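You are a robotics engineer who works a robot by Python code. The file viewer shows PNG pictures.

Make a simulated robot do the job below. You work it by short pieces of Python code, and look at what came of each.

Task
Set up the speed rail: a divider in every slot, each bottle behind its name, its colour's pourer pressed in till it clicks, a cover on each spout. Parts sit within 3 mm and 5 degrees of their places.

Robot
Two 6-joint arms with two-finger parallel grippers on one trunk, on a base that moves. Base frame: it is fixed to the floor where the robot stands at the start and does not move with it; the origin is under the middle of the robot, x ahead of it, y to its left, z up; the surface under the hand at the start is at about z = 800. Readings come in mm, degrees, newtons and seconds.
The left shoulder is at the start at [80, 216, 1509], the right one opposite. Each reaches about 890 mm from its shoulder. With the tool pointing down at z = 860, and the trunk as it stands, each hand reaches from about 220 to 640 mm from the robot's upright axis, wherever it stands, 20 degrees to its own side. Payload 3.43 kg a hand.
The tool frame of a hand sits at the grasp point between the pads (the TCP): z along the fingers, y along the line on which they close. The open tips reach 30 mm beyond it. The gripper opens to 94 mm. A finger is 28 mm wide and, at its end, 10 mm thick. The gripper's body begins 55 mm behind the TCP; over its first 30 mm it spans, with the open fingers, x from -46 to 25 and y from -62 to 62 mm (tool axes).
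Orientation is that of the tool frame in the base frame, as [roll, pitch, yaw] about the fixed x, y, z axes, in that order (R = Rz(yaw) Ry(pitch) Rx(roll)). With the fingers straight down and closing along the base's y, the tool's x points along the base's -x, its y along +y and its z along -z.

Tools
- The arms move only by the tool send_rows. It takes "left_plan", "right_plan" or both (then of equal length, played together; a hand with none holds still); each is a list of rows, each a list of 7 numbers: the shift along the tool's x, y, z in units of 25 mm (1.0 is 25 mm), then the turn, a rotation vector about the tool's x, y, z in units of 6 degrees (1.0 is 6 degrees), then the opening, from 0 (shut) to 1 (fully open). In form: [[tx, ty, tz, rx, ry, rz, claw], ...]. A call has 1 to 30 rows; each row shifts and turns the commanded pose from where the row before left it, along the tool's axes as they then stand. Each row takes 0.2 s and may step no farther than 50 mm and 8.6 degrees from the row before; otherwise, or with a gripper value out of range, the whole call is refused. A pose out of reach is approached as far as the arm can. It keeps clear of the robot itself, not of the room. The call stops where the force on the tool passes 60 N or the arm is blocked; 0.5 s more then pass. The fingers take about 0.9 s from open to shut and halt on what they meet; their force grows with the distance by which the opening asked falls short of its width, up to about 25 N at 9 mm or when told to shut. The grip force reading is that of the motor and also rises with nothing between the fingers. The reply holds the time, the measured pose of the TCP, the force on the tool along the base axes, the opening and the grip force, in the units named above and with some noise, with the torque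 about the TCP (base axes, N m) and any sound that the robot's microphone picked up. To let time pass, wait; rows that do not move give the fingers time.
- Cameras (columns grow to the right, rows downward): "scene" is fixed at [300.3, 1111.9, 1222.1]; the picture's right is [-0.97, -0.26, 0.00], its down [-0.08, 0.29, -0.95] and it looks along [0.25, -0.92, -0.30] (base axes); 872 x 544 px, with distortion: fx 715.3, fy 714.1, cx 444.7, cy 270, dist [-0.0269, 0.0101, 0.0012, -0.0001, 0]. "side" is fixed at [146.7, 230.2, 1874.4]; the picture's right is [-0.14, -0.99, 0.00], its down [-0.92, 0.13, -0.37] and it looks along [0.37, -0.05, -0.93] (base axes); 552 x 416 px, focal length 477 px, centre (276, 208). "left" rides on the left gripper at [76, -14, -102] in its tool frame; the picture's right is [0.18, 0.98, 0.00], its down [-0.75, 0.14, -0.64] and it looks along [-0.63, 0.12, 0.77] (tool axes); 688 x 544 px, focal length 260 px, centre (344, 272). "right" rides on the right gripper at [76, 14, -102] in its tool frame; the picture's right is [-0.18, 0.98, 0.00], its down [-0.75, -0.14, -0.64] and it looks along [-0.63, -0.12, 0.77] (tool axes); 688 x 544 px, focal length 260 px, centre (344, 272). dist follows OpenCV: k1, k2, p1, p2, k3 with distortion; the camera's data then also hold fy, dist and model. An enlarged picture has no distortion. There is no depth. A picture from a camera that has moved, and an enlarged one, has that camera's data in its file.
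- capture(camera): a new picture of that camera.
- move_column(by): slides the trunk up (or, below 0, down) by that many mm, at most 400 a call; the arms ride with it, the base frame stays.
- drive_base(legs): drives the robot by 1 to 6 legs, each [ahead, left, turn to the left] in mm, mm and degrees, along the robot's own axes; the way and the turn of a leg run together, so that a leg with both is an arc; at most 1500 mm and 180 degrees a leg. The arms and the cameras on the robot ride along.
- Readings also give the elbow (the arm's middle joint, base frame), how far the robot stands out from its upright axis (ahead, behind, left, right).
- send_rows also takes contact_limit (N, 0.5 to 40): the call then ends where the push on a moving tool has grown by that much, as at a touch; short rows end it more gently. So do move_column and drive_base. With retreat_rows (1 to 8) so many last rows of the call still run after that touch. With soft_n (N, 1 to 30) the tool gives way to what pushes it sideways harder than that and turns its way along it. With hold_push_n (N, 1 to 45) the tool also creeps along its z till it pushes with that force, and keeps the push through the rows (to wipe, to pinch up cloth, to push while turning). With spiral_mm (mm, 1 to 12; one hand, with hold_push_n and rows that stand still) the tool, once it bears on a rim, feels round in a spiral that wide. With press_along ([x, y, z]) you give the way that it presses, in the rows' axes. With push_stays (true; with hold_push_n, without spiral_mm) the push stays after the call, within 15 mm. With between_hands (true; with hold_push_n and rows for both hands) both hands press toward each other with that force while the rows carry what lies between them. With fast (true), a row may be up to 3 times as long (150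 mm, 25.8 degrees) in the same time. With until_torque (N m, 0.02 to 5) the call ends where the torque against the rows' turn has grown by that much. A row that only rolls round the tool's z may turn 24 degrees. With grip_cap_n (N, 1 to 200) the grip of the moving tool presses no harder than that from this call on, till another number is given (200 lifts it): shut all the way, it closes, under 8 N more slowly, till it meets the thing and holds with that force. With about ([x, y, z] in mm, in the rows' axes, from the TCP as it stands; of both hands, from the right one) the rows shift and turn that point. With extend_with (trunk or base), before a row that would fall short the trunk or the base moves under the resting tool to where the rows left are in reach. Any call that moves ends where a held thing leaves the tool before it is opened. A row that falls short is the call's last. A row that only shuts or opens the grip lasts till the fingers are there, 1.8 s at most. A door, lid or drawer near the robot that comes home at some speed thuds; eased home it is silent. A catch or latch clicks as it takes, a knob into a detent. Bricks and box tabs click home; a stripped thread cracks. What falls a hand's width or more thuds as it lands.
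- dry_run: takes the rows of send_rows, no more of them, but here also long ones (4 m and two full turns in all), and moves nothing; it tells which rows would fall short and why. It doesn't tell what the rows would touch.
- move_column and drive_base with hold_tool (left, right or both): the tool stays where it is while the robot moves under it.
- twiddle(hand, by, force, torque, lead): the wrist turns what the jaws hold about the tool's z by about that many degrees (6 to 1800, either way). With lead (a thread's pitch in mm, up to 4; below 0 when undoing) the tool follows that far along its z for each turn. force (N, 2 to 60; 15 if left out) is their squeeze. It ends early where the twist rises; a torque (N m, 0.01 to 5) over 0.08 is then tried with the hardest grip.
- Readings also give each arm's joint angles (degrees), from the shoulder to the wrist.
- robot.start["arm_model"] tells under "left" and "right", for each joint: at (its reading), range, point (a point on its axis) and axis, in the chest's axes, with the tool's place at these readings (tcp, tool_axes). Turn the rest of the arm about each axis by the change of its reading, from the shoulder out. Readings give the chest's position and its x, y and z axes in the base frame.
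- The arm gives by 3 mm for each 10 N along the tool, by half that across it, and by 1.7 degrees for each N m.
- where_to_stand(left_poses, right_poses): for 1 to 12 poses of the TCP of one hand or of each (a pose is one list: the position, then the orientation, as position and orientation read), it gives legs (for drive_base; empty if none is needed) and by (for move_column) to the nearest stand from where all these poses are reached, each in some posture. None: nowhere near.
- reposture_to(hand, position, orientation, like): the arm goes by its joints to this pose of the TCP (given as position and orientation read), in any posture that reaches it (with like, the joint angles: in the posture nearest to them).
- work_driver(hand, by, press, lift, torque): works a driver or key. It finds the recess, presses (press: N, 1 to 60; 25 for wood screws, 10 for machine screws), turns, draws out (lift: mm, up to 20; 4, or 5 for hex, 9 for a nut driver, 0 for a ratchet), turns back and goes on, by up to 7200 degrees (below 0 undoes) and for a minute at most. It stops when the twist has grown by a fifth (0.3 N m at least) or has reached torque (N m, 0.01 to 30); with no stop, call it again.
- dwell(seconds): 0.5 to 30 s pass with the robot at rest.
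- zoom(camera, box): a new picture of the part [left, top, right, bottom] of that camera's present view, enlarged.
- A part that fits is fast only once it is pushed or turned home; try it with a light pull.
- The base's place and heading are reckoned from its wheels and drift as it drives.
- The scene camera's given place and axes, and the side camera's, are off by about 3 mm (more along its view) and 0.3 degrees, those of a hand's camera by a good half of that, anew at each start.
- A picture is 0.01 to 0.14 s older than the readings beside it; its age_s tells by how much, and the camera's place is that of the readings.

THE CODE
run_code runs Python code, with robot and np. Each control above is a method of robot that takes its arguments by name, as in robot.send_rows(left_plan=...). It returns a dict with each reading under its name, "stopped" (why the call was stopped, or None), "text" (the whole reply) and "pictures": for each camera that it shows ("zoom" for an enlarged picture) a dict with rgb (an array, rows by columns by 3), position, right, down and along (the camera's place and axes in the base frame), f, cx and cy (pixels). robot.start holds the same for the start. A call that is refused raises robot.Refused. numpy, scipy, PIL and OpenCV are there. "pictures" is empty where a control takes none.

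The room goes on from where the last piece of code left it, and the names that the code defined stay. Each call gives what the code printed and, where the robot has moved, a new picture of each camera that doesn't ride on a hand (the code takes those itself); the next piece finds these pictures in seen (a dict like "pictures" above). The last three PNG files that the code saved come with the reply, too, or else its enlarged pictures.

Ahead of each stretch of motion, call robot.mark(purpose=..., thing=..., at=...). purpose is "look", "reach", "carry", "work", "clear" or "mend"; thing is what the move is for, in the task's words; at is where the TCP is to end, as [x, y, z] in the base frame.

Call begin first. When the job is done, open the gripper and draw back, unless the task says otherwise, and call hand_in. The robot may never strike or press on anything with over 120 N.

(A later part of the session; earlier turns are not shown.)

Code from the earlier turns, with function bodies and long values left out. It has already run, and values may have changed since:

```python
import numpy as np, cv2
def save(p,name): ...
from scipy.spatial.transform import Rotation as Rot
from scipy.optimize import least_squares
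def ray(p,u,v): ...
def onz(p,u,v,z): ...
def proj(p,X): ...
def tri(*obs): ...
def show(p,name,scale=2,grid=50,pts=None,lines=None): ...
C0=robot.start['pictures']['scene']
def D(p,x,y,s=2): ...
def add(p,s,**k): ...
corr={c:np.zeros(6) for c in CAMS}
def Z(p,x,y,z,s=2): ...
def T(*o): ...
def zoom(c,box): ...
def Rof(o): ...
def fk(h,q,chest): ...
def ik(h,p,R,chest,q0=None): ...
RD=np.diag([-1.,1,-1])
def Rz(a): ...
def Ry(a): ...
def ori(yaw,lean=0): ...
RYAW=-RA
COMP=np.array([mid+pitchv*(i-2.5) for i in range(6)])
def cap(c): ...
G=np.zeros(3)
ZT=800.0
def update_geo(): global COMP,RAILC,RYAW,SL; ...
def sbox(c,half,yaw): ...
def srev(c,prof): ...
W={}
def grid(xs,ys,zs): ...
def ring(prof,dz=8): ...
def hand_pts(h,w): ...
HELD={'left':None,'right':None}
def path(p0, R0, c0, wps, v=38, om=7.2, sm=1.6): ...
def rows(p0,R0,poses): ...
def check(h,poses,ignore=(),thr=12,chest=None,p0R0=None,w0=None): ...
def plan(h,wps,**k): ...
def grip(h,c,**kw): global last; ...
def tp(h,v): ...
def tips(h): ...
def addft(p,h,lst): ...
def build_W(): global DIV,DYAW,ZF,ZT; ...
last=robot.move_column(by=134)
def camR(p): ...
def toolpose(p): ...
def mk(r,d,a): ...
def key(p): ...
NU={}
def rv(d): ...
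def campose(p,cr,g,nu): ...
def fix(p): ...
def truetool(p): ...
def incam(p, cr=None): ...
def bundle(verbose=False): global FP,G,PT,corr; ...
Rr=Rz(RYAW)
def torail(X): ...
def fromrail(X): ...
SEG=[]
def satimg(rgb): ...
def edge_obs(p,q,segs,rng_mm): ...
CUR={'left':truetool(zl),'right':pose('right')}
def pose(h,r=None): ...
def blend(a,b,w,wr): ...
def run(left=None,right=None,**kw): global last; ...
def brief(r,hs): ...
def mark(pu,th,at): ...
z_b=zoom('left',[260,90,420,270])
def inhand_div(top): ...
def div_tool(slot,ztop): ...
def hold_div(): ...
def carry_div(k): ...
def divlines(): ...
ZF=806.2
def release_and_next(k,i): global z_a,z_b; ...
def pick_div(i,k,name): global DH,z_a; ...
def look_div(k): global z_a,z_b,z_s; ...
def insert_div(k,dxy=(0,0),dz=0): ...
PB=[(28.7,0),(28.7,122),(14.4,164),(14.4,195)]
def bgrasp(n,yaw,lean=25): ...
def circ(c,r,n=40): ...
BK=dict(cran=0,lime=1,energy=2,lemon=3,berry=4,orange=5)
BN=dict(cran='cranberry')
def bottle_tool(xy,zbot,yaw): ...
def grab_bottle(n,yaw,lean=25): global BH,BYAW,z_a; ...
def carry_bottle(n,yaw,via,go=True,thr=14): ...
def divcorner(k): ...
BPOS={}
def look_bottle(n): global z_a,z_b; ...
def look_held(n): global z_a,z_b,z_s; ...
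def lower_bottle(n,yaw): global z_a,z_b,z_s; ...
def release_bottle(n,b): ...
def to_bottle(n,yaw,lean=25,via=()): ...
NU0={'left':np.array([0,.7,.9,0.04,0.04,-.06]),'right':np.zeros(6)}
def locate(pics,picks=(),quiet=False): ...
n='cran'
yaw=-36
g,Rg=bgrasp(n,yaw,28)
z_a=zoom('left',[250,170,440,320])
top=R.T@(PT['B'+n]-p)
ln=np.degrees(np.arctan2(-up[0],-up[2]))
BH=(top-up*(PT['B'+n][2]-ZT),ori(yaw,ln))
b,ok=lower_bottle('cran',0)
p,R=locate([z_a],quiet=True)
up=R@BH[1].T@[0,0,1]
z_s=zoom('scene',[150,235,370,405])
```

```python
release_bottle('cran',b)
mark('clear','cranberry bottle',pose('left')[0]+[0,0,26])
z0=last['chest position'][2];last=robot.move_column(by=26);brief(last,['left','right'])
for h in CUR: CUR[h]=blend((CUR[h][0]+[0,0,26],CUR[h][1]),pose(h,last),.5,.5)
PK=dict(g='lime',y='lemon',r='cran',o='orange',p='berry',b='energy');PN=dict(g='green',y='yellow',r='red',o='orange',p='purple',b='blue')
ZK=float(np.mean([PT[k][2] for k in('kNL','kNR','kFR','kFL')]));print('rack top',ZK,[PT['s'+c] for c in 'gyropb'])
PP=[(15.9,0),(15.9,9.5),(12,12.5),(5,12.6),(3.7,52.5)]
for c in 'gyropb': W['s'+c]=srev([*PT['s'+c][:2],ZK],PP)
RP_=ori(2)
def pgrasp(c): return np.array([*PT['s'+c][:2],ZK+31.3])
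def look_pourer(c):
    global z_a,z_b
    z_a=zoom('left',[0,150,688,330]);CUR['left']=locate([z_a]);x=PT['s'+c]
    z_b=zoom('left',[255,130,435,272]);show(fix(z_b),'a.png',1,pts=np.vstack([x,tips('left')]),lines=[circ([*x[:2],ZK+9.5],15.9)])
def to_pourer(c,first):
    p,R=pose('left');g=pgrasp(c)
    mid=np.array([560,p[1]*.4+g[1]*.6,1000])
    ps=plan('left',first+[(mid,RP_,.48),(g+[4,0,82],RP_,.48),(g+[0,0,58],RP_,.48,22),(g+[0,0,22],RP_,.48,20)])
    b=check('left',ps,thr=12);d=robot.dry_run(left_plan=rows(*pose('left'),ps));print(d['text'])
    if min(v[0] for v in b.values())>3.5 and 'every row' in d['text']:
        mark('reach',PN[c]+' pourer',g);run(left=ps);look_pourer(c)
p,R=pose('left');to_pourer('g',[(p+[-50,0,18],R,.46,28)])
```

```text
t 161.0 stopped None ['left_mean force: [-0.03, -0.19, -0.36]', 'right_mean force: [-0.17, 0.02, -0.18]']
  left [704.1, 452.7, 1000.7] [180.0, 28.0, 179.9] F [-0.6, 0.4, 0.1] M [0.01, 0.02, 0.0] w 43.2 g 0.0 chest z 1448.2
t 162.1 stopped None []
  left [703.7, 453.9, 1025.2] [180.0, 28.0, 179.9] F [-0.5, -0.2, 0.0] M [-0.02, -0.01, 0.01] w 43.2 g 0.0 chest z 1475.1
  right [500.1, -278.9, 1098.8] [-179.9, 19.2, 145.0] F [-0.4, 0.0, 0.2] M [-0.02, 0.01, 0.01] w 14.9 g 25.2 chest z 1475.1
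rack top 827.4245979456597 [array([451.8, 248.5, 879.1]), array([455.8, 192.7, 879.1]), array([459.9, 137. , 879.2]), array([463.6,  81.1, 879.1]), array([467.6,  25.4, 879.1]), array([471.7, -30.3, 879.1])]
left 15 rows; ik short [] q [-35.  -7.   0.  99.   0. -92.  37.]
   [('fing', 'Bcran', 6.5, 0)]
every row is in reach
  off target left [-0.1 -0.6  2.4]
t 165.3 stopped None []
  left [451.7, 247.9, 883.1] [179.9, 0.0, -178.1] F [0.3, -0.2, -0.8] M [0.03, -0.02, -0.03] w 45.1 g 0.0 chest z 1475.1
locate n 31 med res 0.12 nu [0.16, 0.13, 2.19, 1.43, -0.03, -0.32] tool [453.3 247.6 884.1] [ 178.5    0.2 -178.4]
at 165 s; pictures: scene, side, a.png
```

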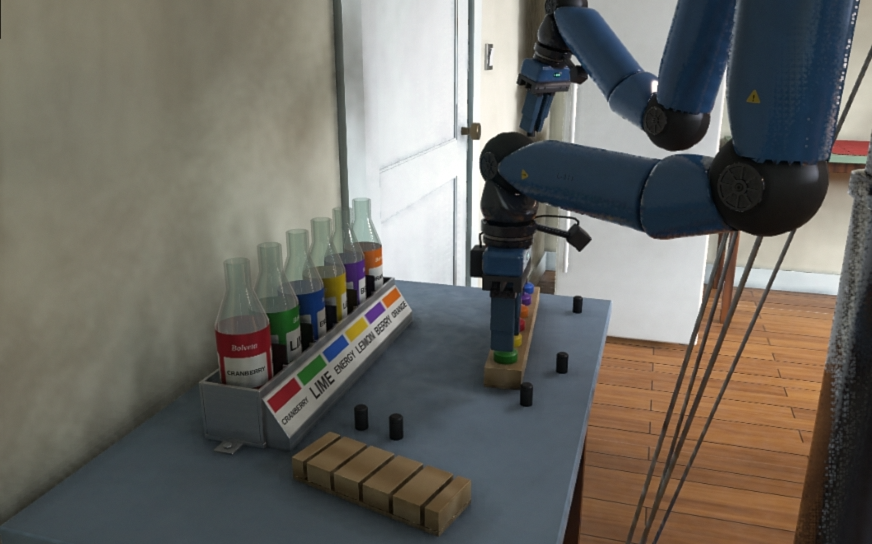

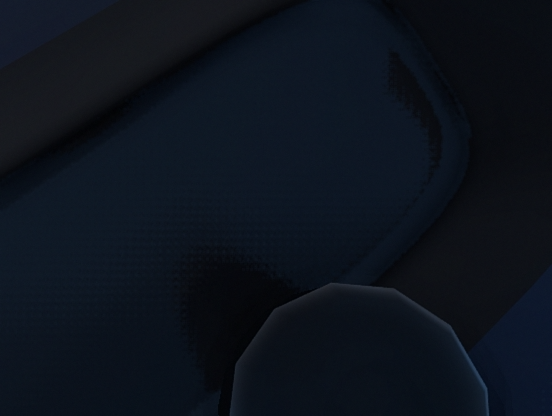

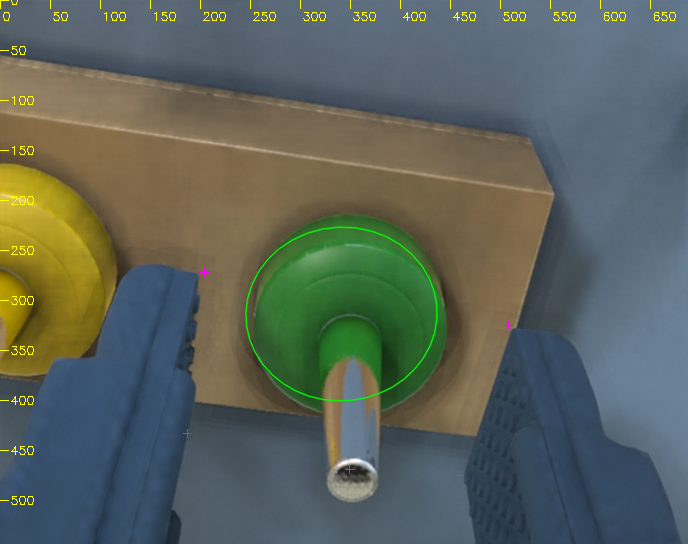

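```python
def locate_p(picks):
    global SEG
    keep=SEG;SEG=[]
    try: return locate([picks[0][0][0]],picks)
    finally: SEG=keep
CUR['left']=locate_p([(D(z_b,352,480,1),PT['sg']),(D(z_b,553,192,1),PT['kNL']),(D(z_b,475,436,1),PT['kFL'])])
x=PT['sg']
show(fix(z_b),'a.png',1.5,pts=np.vstack([x,PT['kNL'],PT['kFL']]),lines=[circ([*x[:2],ZK+9.5],15.9),circ([*x[:2],ZK],15.9)])
z_s=zoom('scene',[465,300,565,400]);show(fix(z_s),'b.png',1,lines=[circ([*x[:2],ZK+9.5],15.9),circ([*x[:2],ZK],15.9)],pts=tp('left',[(14,32.5,30),(-14,32.5,30)]))
```

```text
locate n 6 med res 0.21 nu [-0.21, 0.14, 0.5, 0.09, 0.04, -0.02] tool [452.9 247.6 882.4] [ 179.9    0.1 -178.1]
at 165 s; pictures: a.png, b.png
```

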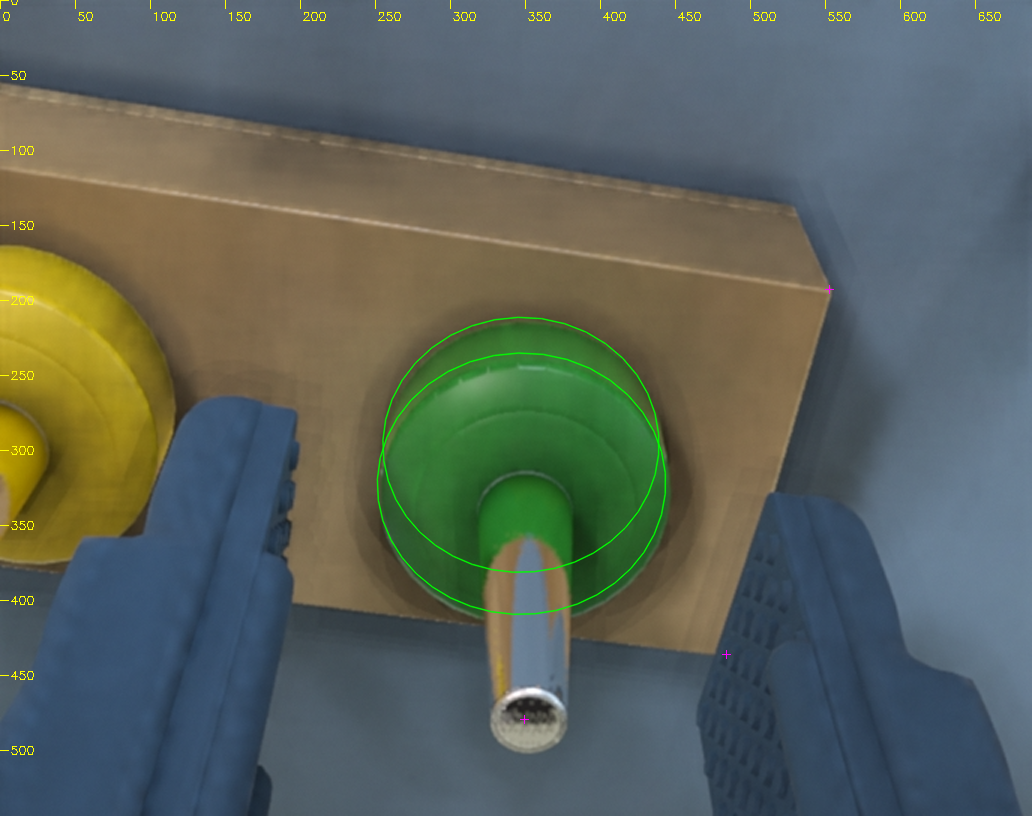

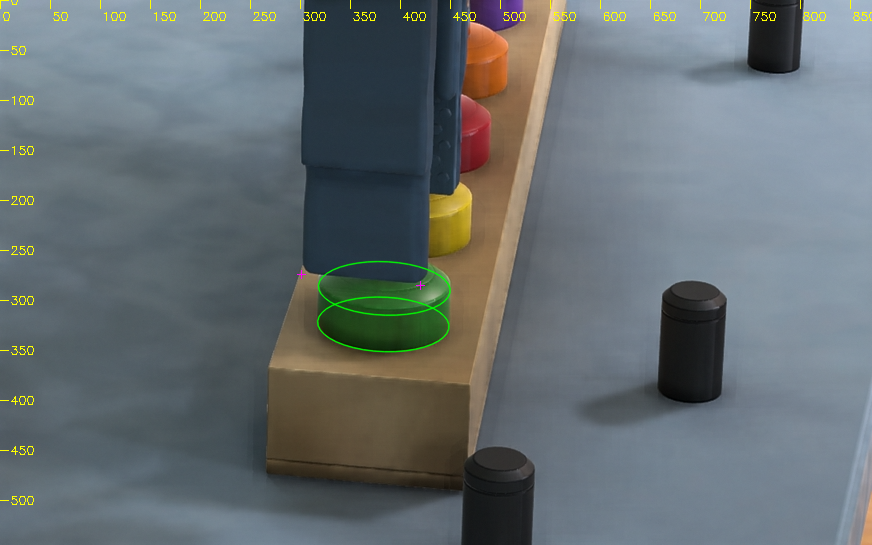

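```python
CUR['left']=locate_p([(D(z_b,352,480,1),PT['sg']),(D(z_b,553,192,1),PT['kNL'])])
PP=[(15.8,0),(15.8,11.5),(11,14.5),(5,14.6),(3.7,51.8)]
g=pgrasp('g');mark('reach','green pourer',g)
run(left=plan('left',[(g,RP_,.48,9)],sm=1.2));grip('left',0.0)
z_b=zoom('left',[255,150,435,292]);x=PT['sg'];locate_p([(D(z_b,0,0,1),x)][:0] or [(D(z_b,*proj(fix(z_b),x)[0],1),x)])
show(fix(z_b),'a.png',1.5,pts=np.vstack([x,PT['kNL']]),lines=[circ([*x[:2],ZK+11.5],15.7),circ([*x[:2],ZK],15.7)])
z_s=zoom('scene',[465,310,565,400]);show(fix(z_s),'b.png',1,pts=tp('left',[(14,26,30),(-14,26,30)]))
```

```text
locate n 4 med res 0.23 nu [-0.2, -0.08, 0.58, 0.07, 0.04, -0.08] tool [452.9 247.4 882.5] [ 179.9    0.1 -178.2]
  off target left [-1.1 -1.2 -0.6]
t 166.4 stopped None []
  left [450.7, 247.3, 858.1] [179.9, 0.0, -178.1] F [0.0, 0.5, -0.2] M [0.02, 0.02, 0.0] w 45.1 g 0.0 chest z 1475.1
t 167.4 stopped None ['left_mean force: [-0.16, 0.24, 0.27]', 'right_mean force: [-0.01, 0.06, 0.01]']
  left [450.6, 247.3, 857.8] [179.9, 0.0, -177.6] F [-0.7, 0.1, 0.2] M [0.0, 0.03, 0.02] w 30.7 g 25.0 chest z 1475.1
locate n 2 med res 0.09 nu [-0.34, -0.02, 0.4, 0.04, 0.04, -0.06] tool [450.9 246.5 857.5] [ 179.9    0.  -177.8]
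at 167 s; pictures: scene, side, a.png, b.png
```

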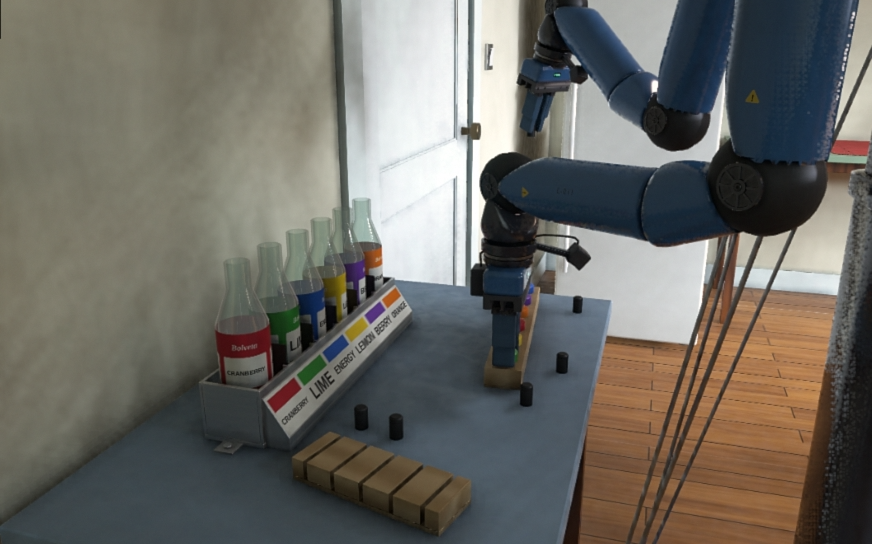

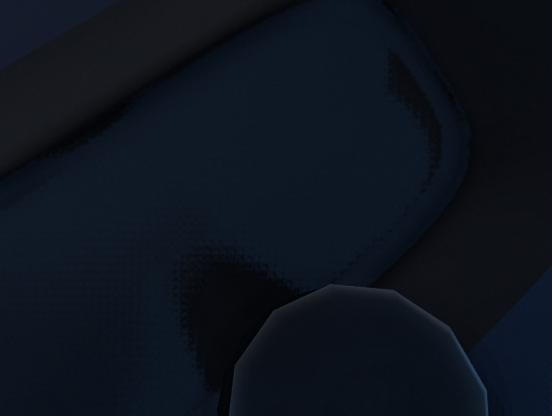

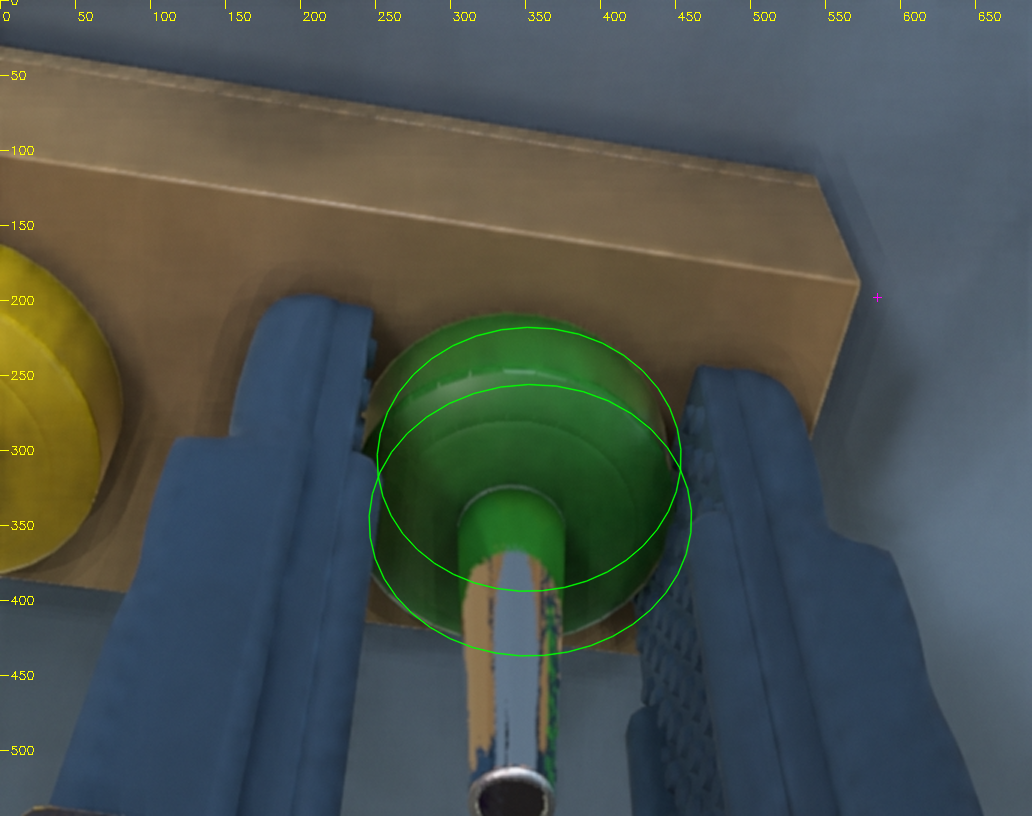

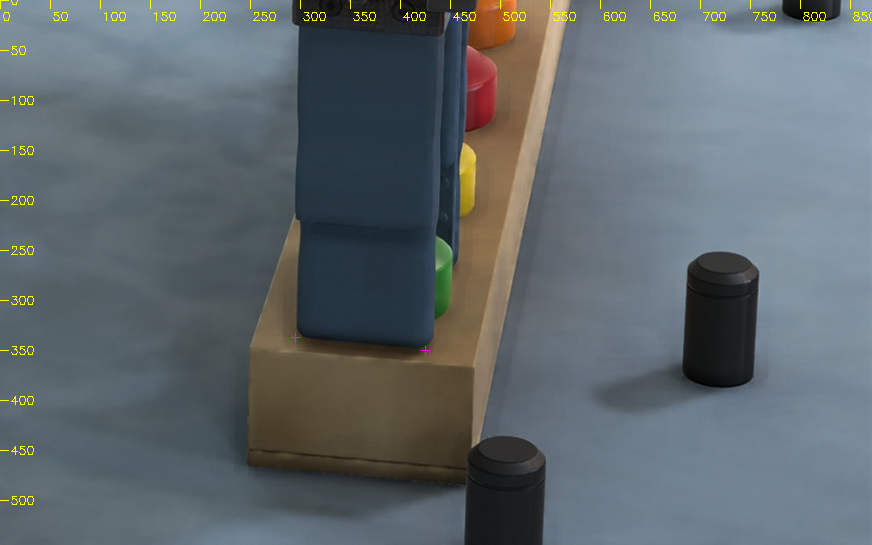

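```python
ZM=ZF+195.4
PLUG=24
def hold_pourer(c):
    del W['s'+c];HELD['left']=np.array([0,0,31.])+ring([(10,-PLUG),(10.9,-.1)]+PP,6)@RD
RQ=ori(RYAW)
def carry_pourer(c,gap=7):
    n=PK[c];p,R=pose('left');m=BPOS[n];e=np.array([m[0],m[1],ZM+PLUG+gap+31])
    ps=plan('left',[(p+[0,0,48],R,0,18),([540,p[1]*.5+e[1]*.5,975],ori(0,2),0),([640,e[1]*.9+p[1]*.1,1050],ori(0,6),0),(e+[-25,0,7],ori(RYAW,3),0),(e+[0,0,5],RQ,0,20),(e,RQ,0,8)],sm=1.6)
    b=check('left',ps,thr=12);d=robot.dry_run(left_plan=rows(*pose('left'),ps));print(d['text'])
    if min(v[0] for a,v in b.items() if a[1] not in('prack','table'))>5 and 'every row' in d['text']:
        mark('carry',PN[c]+' pourer',[m[0],m[1],ZM+31]);run(left=ps);look_mouth(n)
def look_mouth(n):
    global z_a,z_b,z_s
    z_a=zoom('left',[100,0,600,200]);CUR['left']=locate([z_a]);m=np.array([*BPOS[n][:2],ZM]);p,R=pose('left')
    z_b=zoom('left',[265,130,435,300]);c0=p+R@[0,0,31]
    show(fix(z_b),'a.png',1.5,lines=[circ(m,14.4),circ(m,11),circ(c0,15.7),circ(c0+[0,0,11.5],15.7)],pts=[c0+[0,0,51.8]])
    u=proj(fix(C0),m+[0,0,20])[0];z_s=zoom('scene',[u[0]-72,u[1]-45,u[0]+72,u[1]+45]);show(fix(z_s),'b.png',1.25,pts=[m,c0,c0-[0,0,20]],lines=[circ(m,14.4)])
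hold_pourer('g');carry_pourer('g')
```

```text
left 15 rows; ik short [] q [  -5.   30.    0.   83.    0. -113.    4.]
   [('held', 'prack', -12.8, 0), ('fing', 'prack', 4.4, 0), ('held', 'table', 4.7, 0), ('held', 'Blime', 7.4, 14)]
every row is in reach
  off target left [-1.4  3.   0.7]
t 170.8 stopped None []
  left [708.8, 386.7, 1064.3] [-179.8, -0.1, 178.8] F [0.6, 0.5, 0.4] M [-0.03, 0.0, -0.02] w 30.7 g 24.8 chest z 1475.2
locate n 96 med res 0.27 nu [0.53, 1.2, 1.24, 0.12, 0.14, -0.04] tool [ 710.1  385.2 1063.8] [-180.    -0.2  178.8]
at 171 s; pictures: scene, side, a.png, b.png
```

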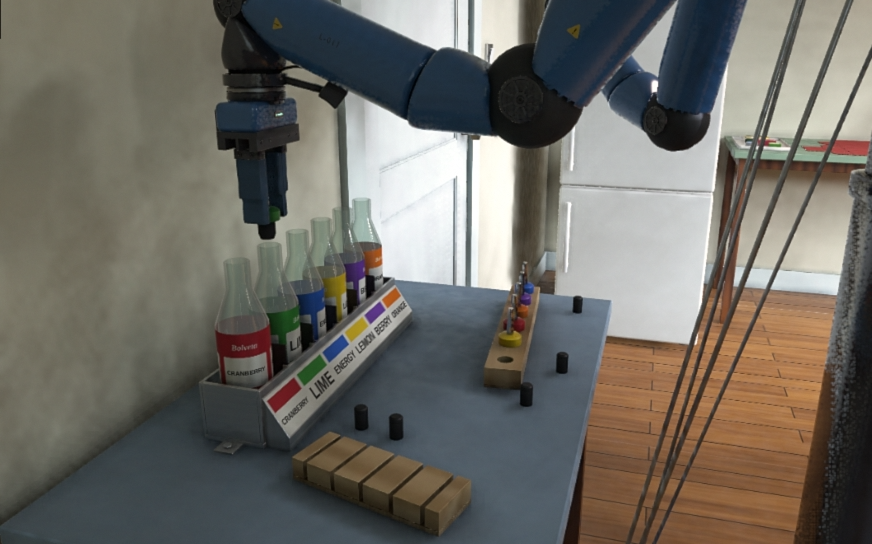

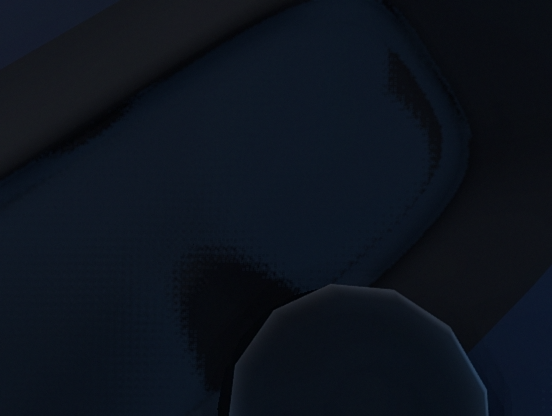

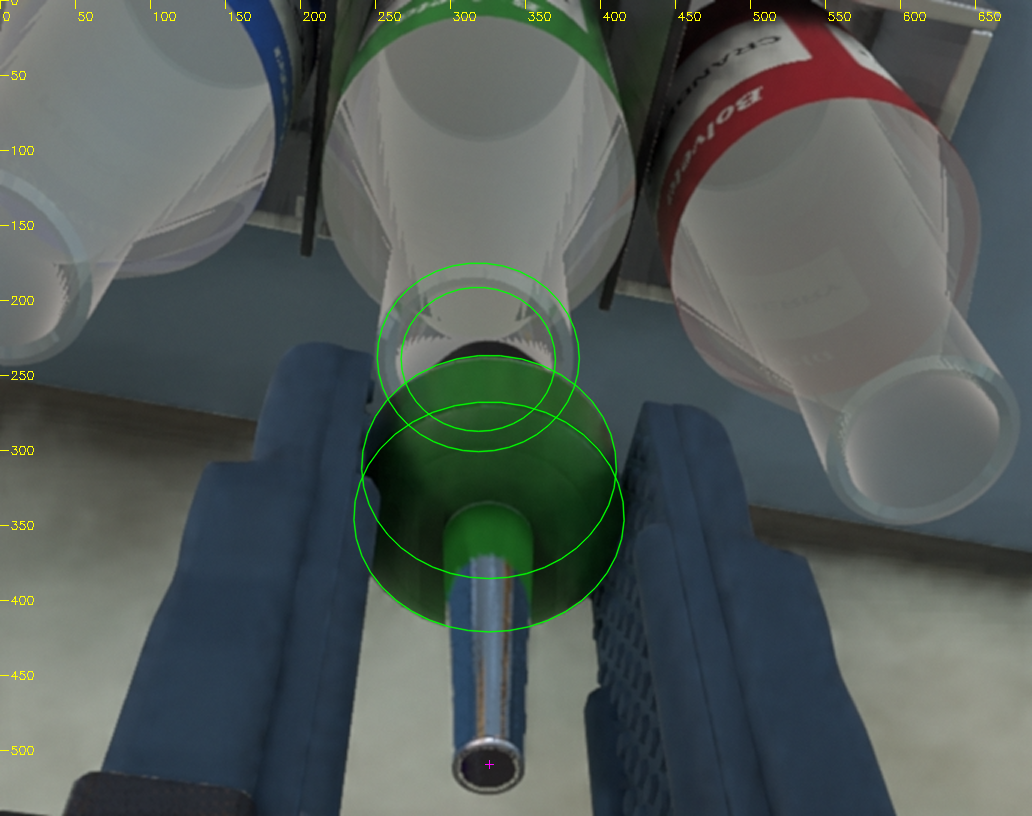

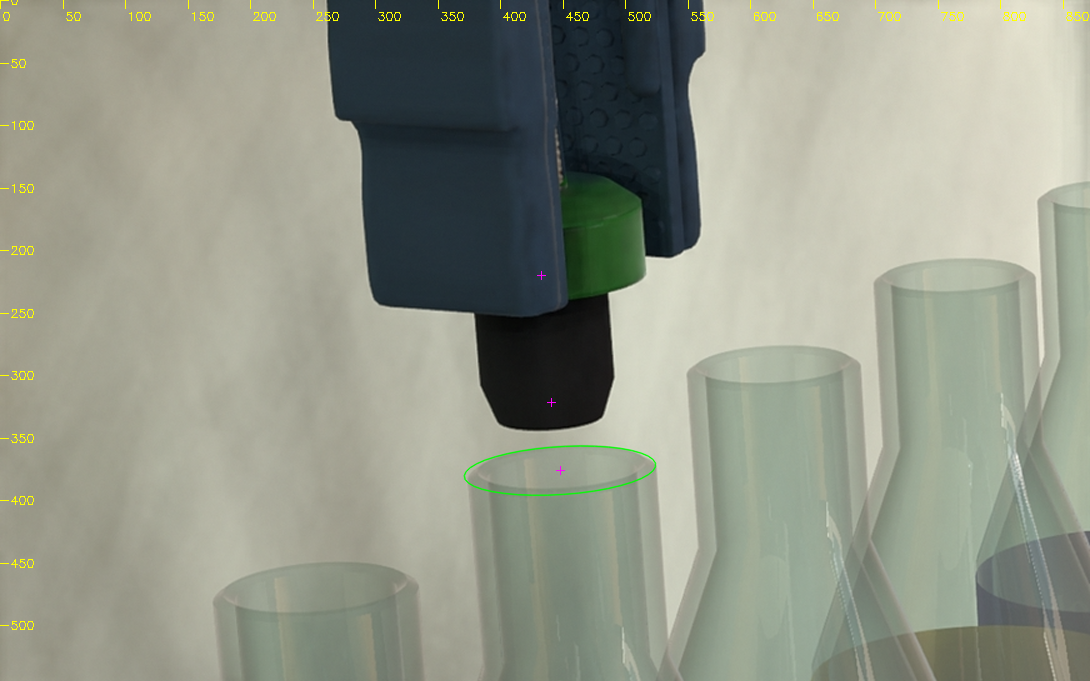

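```python
PLUG=22.5
m=np.array([*BPOS['lime'][:2],ZM])+[0,-.6,0];p,R=pose('left');e=np.array([m[0],m[1],ZM+31])
mark('work','press the green pourer into the lime bottle',e)
run(left=plan('left',[(np.r_[e[:2],p[2]-6],RQ,0,5),(e-[0,0,3],RQ,0,5)],sm=1),contact_limit=8);print(last['text'].split('\n')[-3:])
def look_seat(n,name='b.png'):
    m=np.array([*BPOS[n][:2],ZM]);u=proj(fix(C0),m+[0,0,8])[0];z_s=zoom('scene',[u[0]-72,u[1]-45,u[0]+72,u[1]+45]);show(fix(z_s),name,1,pts=[m]);return z_s
z_a=zoom('left',[100,0,600,200]);p,R=locate([z_a]);print('collar above mouth',p[2]-31-ZM);look_seat('lime')
```

```text
off target left [-1.1  0.3  3.4]
t 172.7 stopped None []
  left [709.1, 383.4, 1033.0] [-179.8, 0.2, 178.8] F [-0.8, 0.0, 6.1] M [-0.03, 0.0, 0.01] w 30.7 g 25.0 chest z 1474.1
['stands out: [642.0, 409.0, 371.0, 535.0]', 'chest position: [112.8, 212.3, 1474.1]', 'chest axes: [[1.0, 0.0001, 0.001], [-0.0001, 1.0, 0.0004], [-0.001, -0.0004, 1.0]]']
locate n 93 med res 0.28 nu [0.67, 0.09, 0.65, 0.12, 0.13, -0.09] tool [ 710.   383.2 1033.5] [-180.     0.2  178.8]
collar above mouth 0.9061436409104999
at 173 s; pictures: scene, side, b.png
```

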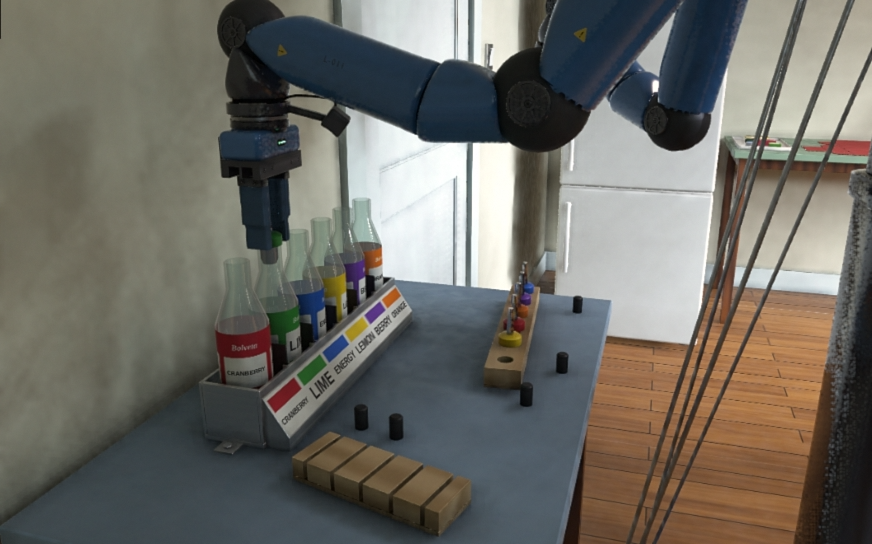

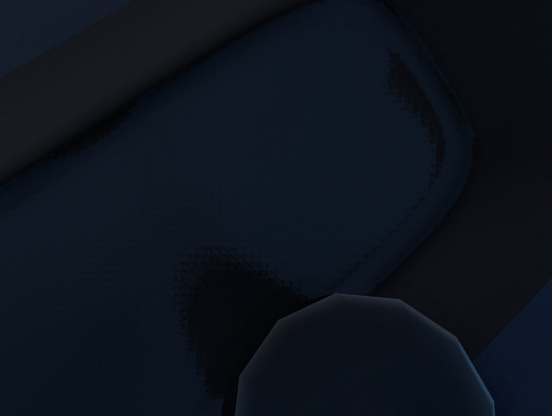

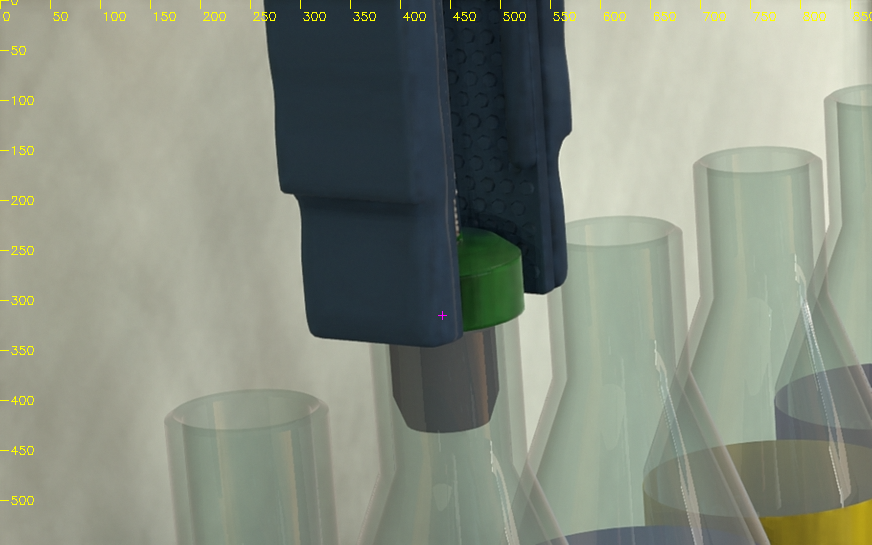

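```python
last=robot.send_rows(left_plan=[[0,0,0,0,0,0,0.]]*6,hold_push_n=20);brief(last,['left']);print(last['chest position'],last['chest axes'])
z_a=zoom('left',[100,0,600,200]);CUR['left']=locate([z_a]);p,R=pose('left');print('collar above mouth',p[2]-31-ZM);look_seat('lime')
```

```text
t 174.1 stopped None ['left_mean force: [-1.33, 0.93, 17.03]', 'right_mean force: [-0.11, 0.19, -0.2]', 'heard: snap']
  left [709.8, 384.7, 1032.0] [-179.9, 0.3, 178.8] F [-3.0, 1.2, 18.5] M [0.06, 0.1, -0.02] w 30.7 g 24.8 chest z 1474.4
[111.9, 213.1, 1474.4] [[1.0, 0.0002, 0.0023], [-0.0002, 1.0, 0.0005], [-0.0023, -0.0005, 1.0]]
locate n 93 med res 0.26 nu [-0.21, -0.18, 2.26, 0.08, 0.37, 0.05] tool [ 710.8  383.  1032.1] [180.    0.1 178.8]
collar above mouth -0.5034456765957884
at 174 s; pictures: scene, side, b.png
```

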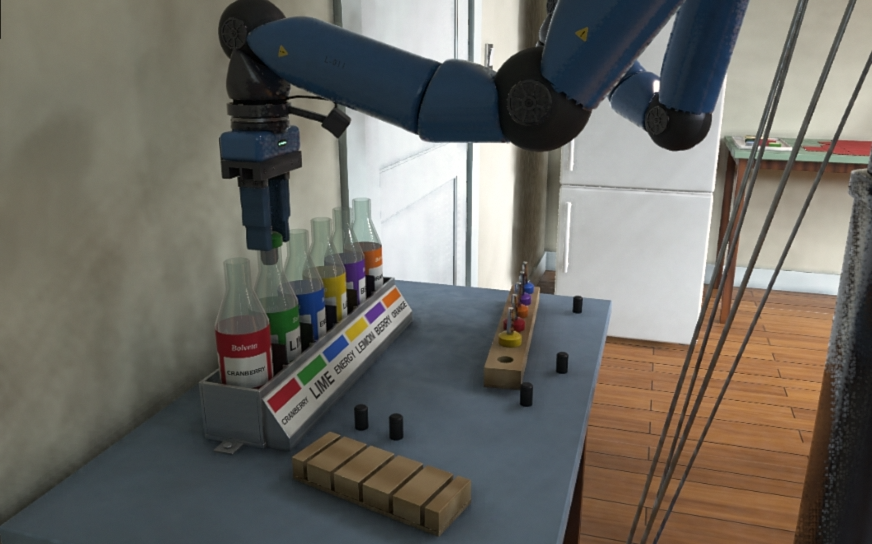

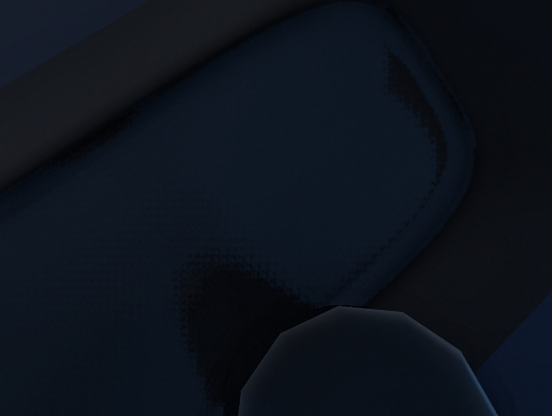

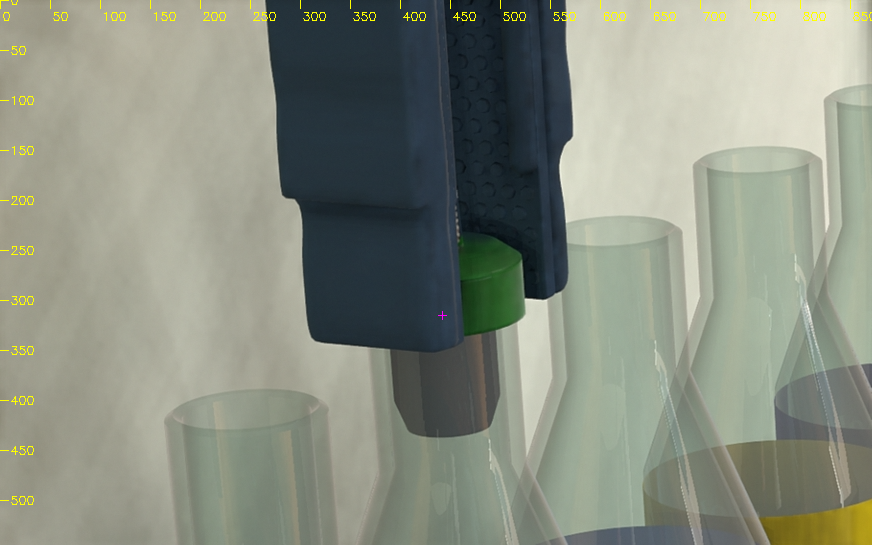

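```python
p,R=pose('left');mark('work','light pull on the green pourer',p+[0,0,3])
last=robot.send_rows(left_plan=[[0,0,-4/25,0,0,0,0.],[0,0,-3/25,0,0,0,0.],[0,0,-2/25,0,0,0,0.]]+[[0,0,0,0,0,0,0.]]*2);brief(last,['left']);print(last['chest position'],last['chest axes'])
z_a=zoom('left',[100,0,600,200]);CUR['left']=locate([z_a]);p,R=pose('left');print('collar above seat',p[2]-31-ZM);look_seat('lime')
```

```text
t 175.2 stopped None ['left_mean force: [-0.22, 0.15, 2.91]', 'right_mean force: [0.07, 0.32, 0.02]']
  left [710.1, 385.0, 1032.1] [-179.9, 0.1, 178.9] F [0.0, 0.8, 2.1] M [0.1, -0.09, 0.01] w 30.7 g 25.1 chest z 1474.2
[113.8, 213.4, 1474.2] [[1.0, 0.0001, 0.0], [-0.0001, 1.0, 0.0002], [0.0, -0.0002, 1.0]]
locate n 93 med res 0.27 nu [-0.03, 0.07, 1.4, 0.07, 0.26, -0.08] tool [ 711.   383.1 1032.3] [180.   -0.  178.8]
collar above seat -0.286746132633084
at 175 s; pictures: scene, side, b.png
```

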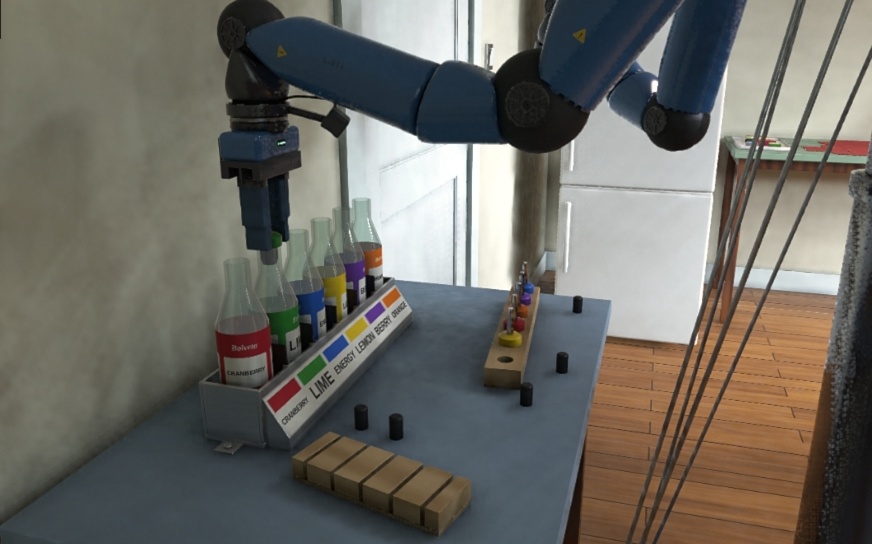

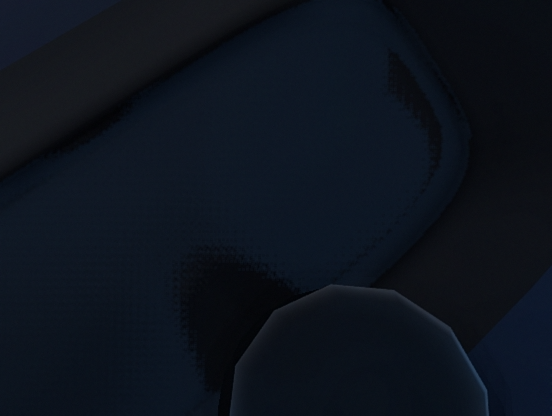

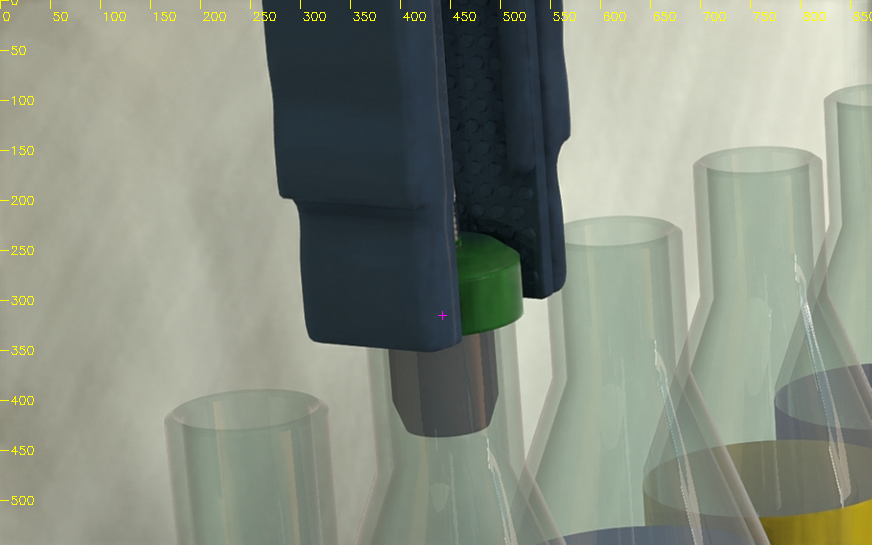

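```python
last=robot.send_rows(left_plan=[[0,0,-2.5/25,0,0,0,0.],[0,0,-2/25,0,0,0,0.]]+[[0,0,0,0,0,0,0.]]*3);brief(last,['left'])
z_a=zoom('left',[100,0,600,200]);CUR['left']=locate([z_a]);p,R=pose('left');print('collar above seat',p[2]-31-ZM,'foot',(p+R@[0,0,31+195.4]-COMP[1])@Rr);look_seat('lime')
```

```text
t 176.3 stopped None ['left_mean force: [-0.05, -0.15, -2.62]', 'right_mean force: [-0.18, -0.09, -0.19]']
  left [710.6, 382.5, 1034.1] [-179.8, -0.1, 178.8] F [-0.5, -0.3, -2.7] M [-0.02, 0.02, 0.01] w 30.7 g 25.3 chest z 1475.1
locate n 93 med res 0.27 nu [0.24, 0.48, 1.52, 0.11, 0.19, -0.1] tool [ 710.5  383.  1034.8] [-179.9   -0.2  178.8]
collar above seat 2.20617959121239 foot [  0.4  -1.2 -61.2]
at 176 s; pictures: scene, side, b.png
```

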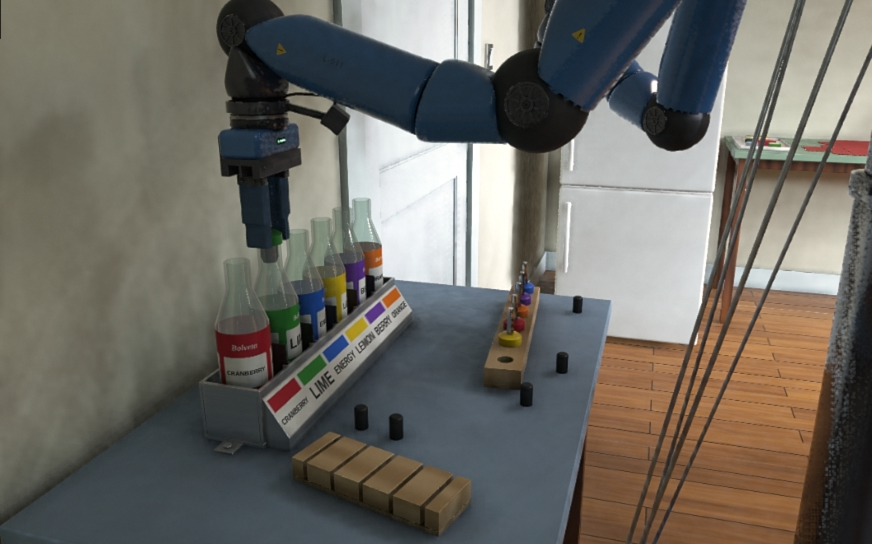

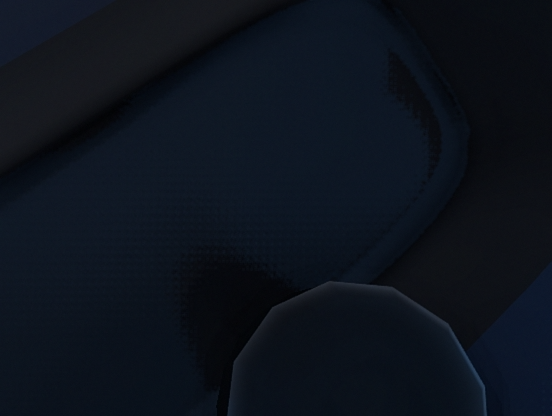

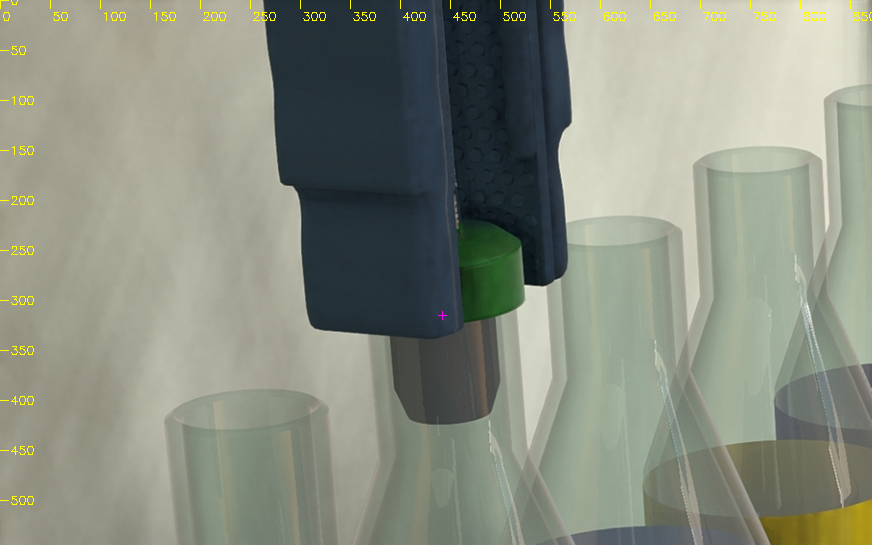

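```python
SP={}
def setdown(c):
    n=PK[c];k=BK[n];p,R=pose('left');foot=p+R@[0,0,31+195.4];dxy=(COMP[k]-(foot+p)/2)[:2]*.8
    e=np.r_[p[:2]+dxy,ZM+31-.4-1.3];mark('work','set the '+BN.get(n,n)+' bottle back down',e)
    run(left=plan('left',[(np.r_[e[:2],p[2]-.8],R,0,2),(e,R,0,2.5)],sm=.6))
    z_a=zoom('left',[100,0,600,200]);p,R=locate([z_a]);CUR['left']=(np.r_[p[:2],e[2]],R)
    print('top',(p-COMP[k])@Rr,'foot',(p+R@[0,0,226.4]-COMP[k])@Rr)
    BPOS[n]=np.r_[(p+R@[0,0,150])[:2],ZF];W['B'+n]=srev(BPOS[n],PB);W['P'+n]=srev([*BPOS[n][:2],ZM],PP)
    mark('clear',PN[c]+' pourer',p+[-45,0,8]);grip('left',.48);HELD['left']=None
def look_pourer(c):
    global z_a,z_b
    z_b=zoom('left',[255,130,435,272]);x=PT['s'+c]
    t,R=toolpose(z_b);est=blend(CUR['left'],(t+[0,.3,.6],R),.4,.5);CUR['left']=est;NU[key(z_b)]=np.r_[est[0]-t,np.degrees(Rot.from_matrix(est[1]@R.T).as_rotvec())]
    show(fix(z_b),'a.png',1,pts=np.vstack([x]),lines=[circ([*x[:2],ZK+11.5],15.7),circ([*x[:2],ZK],15.7)]);print('tip predicted',proj(fix(z_b),x))
def leave(): 
    p,R=pose('left');return [(p+[-45,0,7],R,.48,26)]
setdown('g');to_pourer('r',leave())
```

```text
off target left [-1.6  0.8  0.3]
t 177.1 stopped None []
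  left [708.4, 384.7, 1031.2] [-179.8, -0.1, 178.8] F [0.5, 0.5, 0.1] M [-0.02, 0.03, -0.01] w 30.7 g 25.8 chest z 1475.2
locate n 93 med res 0.28 nu [0.1, -0.04, 1.72, 0.07, 0.25, -0.05] tool [ 710.1  384.1 1032.5] [-180.    -0.2  178.8]
top [  0.6   0.1 162.9] foot [  0.   -0.1 -63.5]
t 177.9 stopped None ['left_mean force: [-0.05, -0.17, -0.08]', 'right_mean force: [-0.07, -0.19, -0.11]']
  left [708.7, 384.6, 1030.9] [-179.8, -0.1, 178.8] F [0.5, 0.0, 0.2] M [-0.01, -0.03, 0.04] w 45.7 g 0.1 chest z 1475.1
left 16 rows; ik short [] q [-47.   6.   0.  84.   0. -91.  49.]
   [('fing', 'Plime', 6.5, 1), ('fing', 'Blime', 8.1, 1)]
every row is in reach
  off target left [-1.5  1.6 -2. ]
t 181.4 stopped None []
  left [458.4, 138.6, 878.7] [179.9, 0.2, -178.2] F [0.5, 0.5, -0.5] M [0.02, -0.03, 0.02] w 45.7 g 0.0 chest z 1475.1
tip predicted [[334.7 498.8]]
at 181 s; pictures: scene, side, a.png
```

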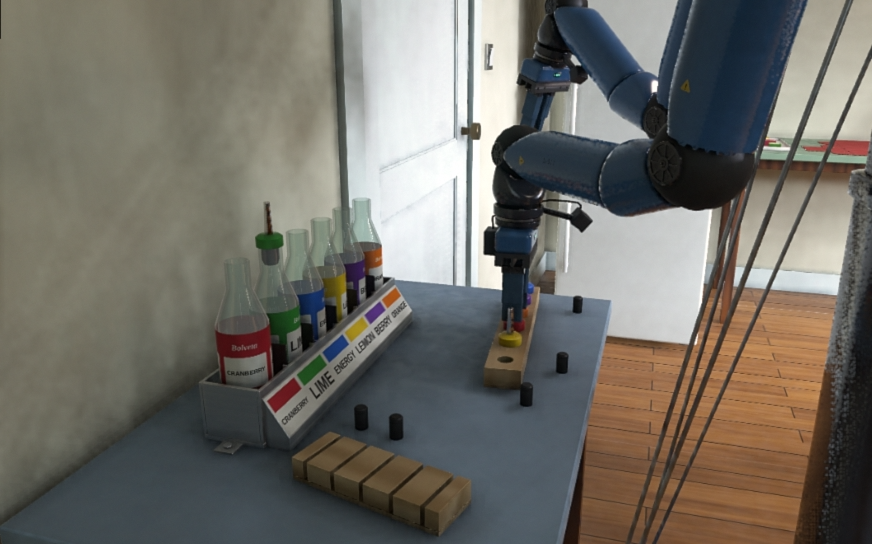

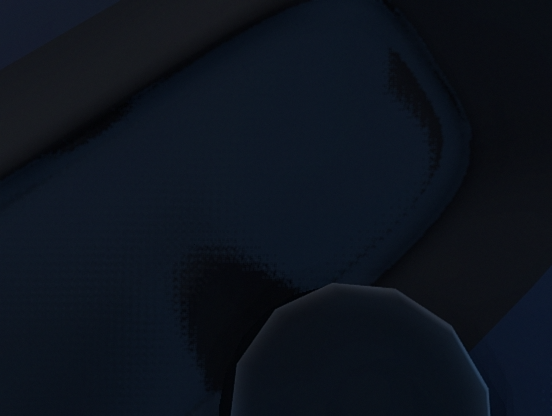

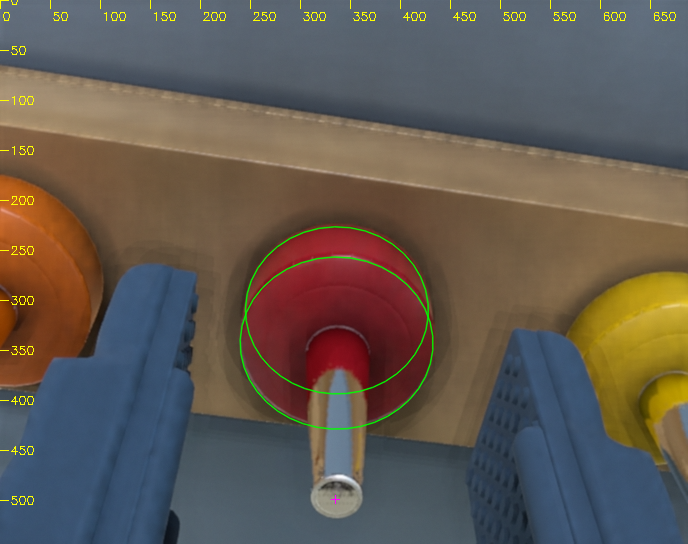

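```python
def pick_pourer(c,tip):
    CUR['left']=blend(CUR['left'],locate_p([(D(z_b,*tip,1),PT['s'+c])]),.7,.3)
    g=pgrasp(c);mark('reach',PN[c]+' pourer',g)
    run(left=plan('left',[(g,RP_,.48,9)],sm=1.2));grip('left',0.0)
    assert 29<last['left_width']<33
    hold_pourer(c);carry_pourer(c)
def look_mouth(n):
    global z_a,z_b,z_s
    z_a=zoom('left',[100,0,600,200]);CUR['left']=locate([z_a]);m=np.array([*BPOS[n][:2],ZM]);p,R=pose('left')
    z_b=zoom('left',[265,140,435,300]);c0=p+R@[0,0,31];print('plug - mouth',p+R@[0,0,53]-m,'tip predicted',proj(fix(z_b),c0+[0,0,51.8]))
    show(fix(z_b),'a.png',1,lines=[circ(m,14.4),circ(c0,15.7)],pts=[c0+[0,0,51.8]])
    u=proj(fix(C0),m+[0,0,20])[0];z_s=zoom('scene',[u[0]-72,u[1]-45,u[0]+72,u[1]+45]);q=dict(fix(z_s));q['rgb']=q['rgb'][100:460,250:620];q['cx']-=250;q['cy']-=100
    show(q,'b.png',1,grid=0,lines=[circ(m,14.4),circ(p+R@[0,0,53.5],8)])
pick_pourer('r',(337,496))
```

```text
locate n 2 med res 0.05 nu [-0.56, 0.6, 0.48, 0.04, 0.04, -0.06] tool [459.1 137.4 880.8] [ 180.     0.3 -178.2]
  off target left [-0.1  0.3 -0.4]
t 182.7 stopped None []
  left [459.8, 137.3, 858.3] [179.9, 0.2, -178.2] F [-0.3, -0.4, 0.3] M [0.0, -0.01, -0.01] w 45.7 g 0.0 chest z 1475.1
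t 183.8 stopped None ['left_mean force: [0.02, -0.1, 0.33]', 'right_mean force: [-0.07, 0.03, -0.2]']
  left [460.2, 137.1, 858.5] [-179.9, -0.1, -178.2] F [0.5, -0.3, -0.2] M [-0.01, -0.04, -0.02] w 30.8 g 24.3 chest z 1475.2
left 18 rows; ik short [] q [   3.   30.    0.   83.    0. -113.   -4.]
   [('held', 'prack', -13.0, 0), ('fing', 'prack', 4.5, 0), ('held', 'table', 6.2, 0), ('fing', 'sy', 7.3, 4), ('held', 'Bcran', 7.4, 17)]
every row is in reach
  off target left [-2.4  1.3 -1.6]
t 187.8 stopped None []
  left [709.3, 453.6, 1060.5] [-179.8, 0.0, 178.7] F [-0.2, 0.7, -0.6] M [0.01, 0.02, 0.04] w 30.8 g 24.9 chest z 1474.9
locate n 76 med res 0.29 nu [0.07, 0.62, 2.15, 0.04, 0.18, -0.07] tool [ 711.6  453.5 1061.4] [-179.9    0.   178.5]
plug - mouth [-0.1  1.1  6.8] tip predicted [[323.2 507.4]]
at 188 s; pictures: scene, side, a.png, b.png
```

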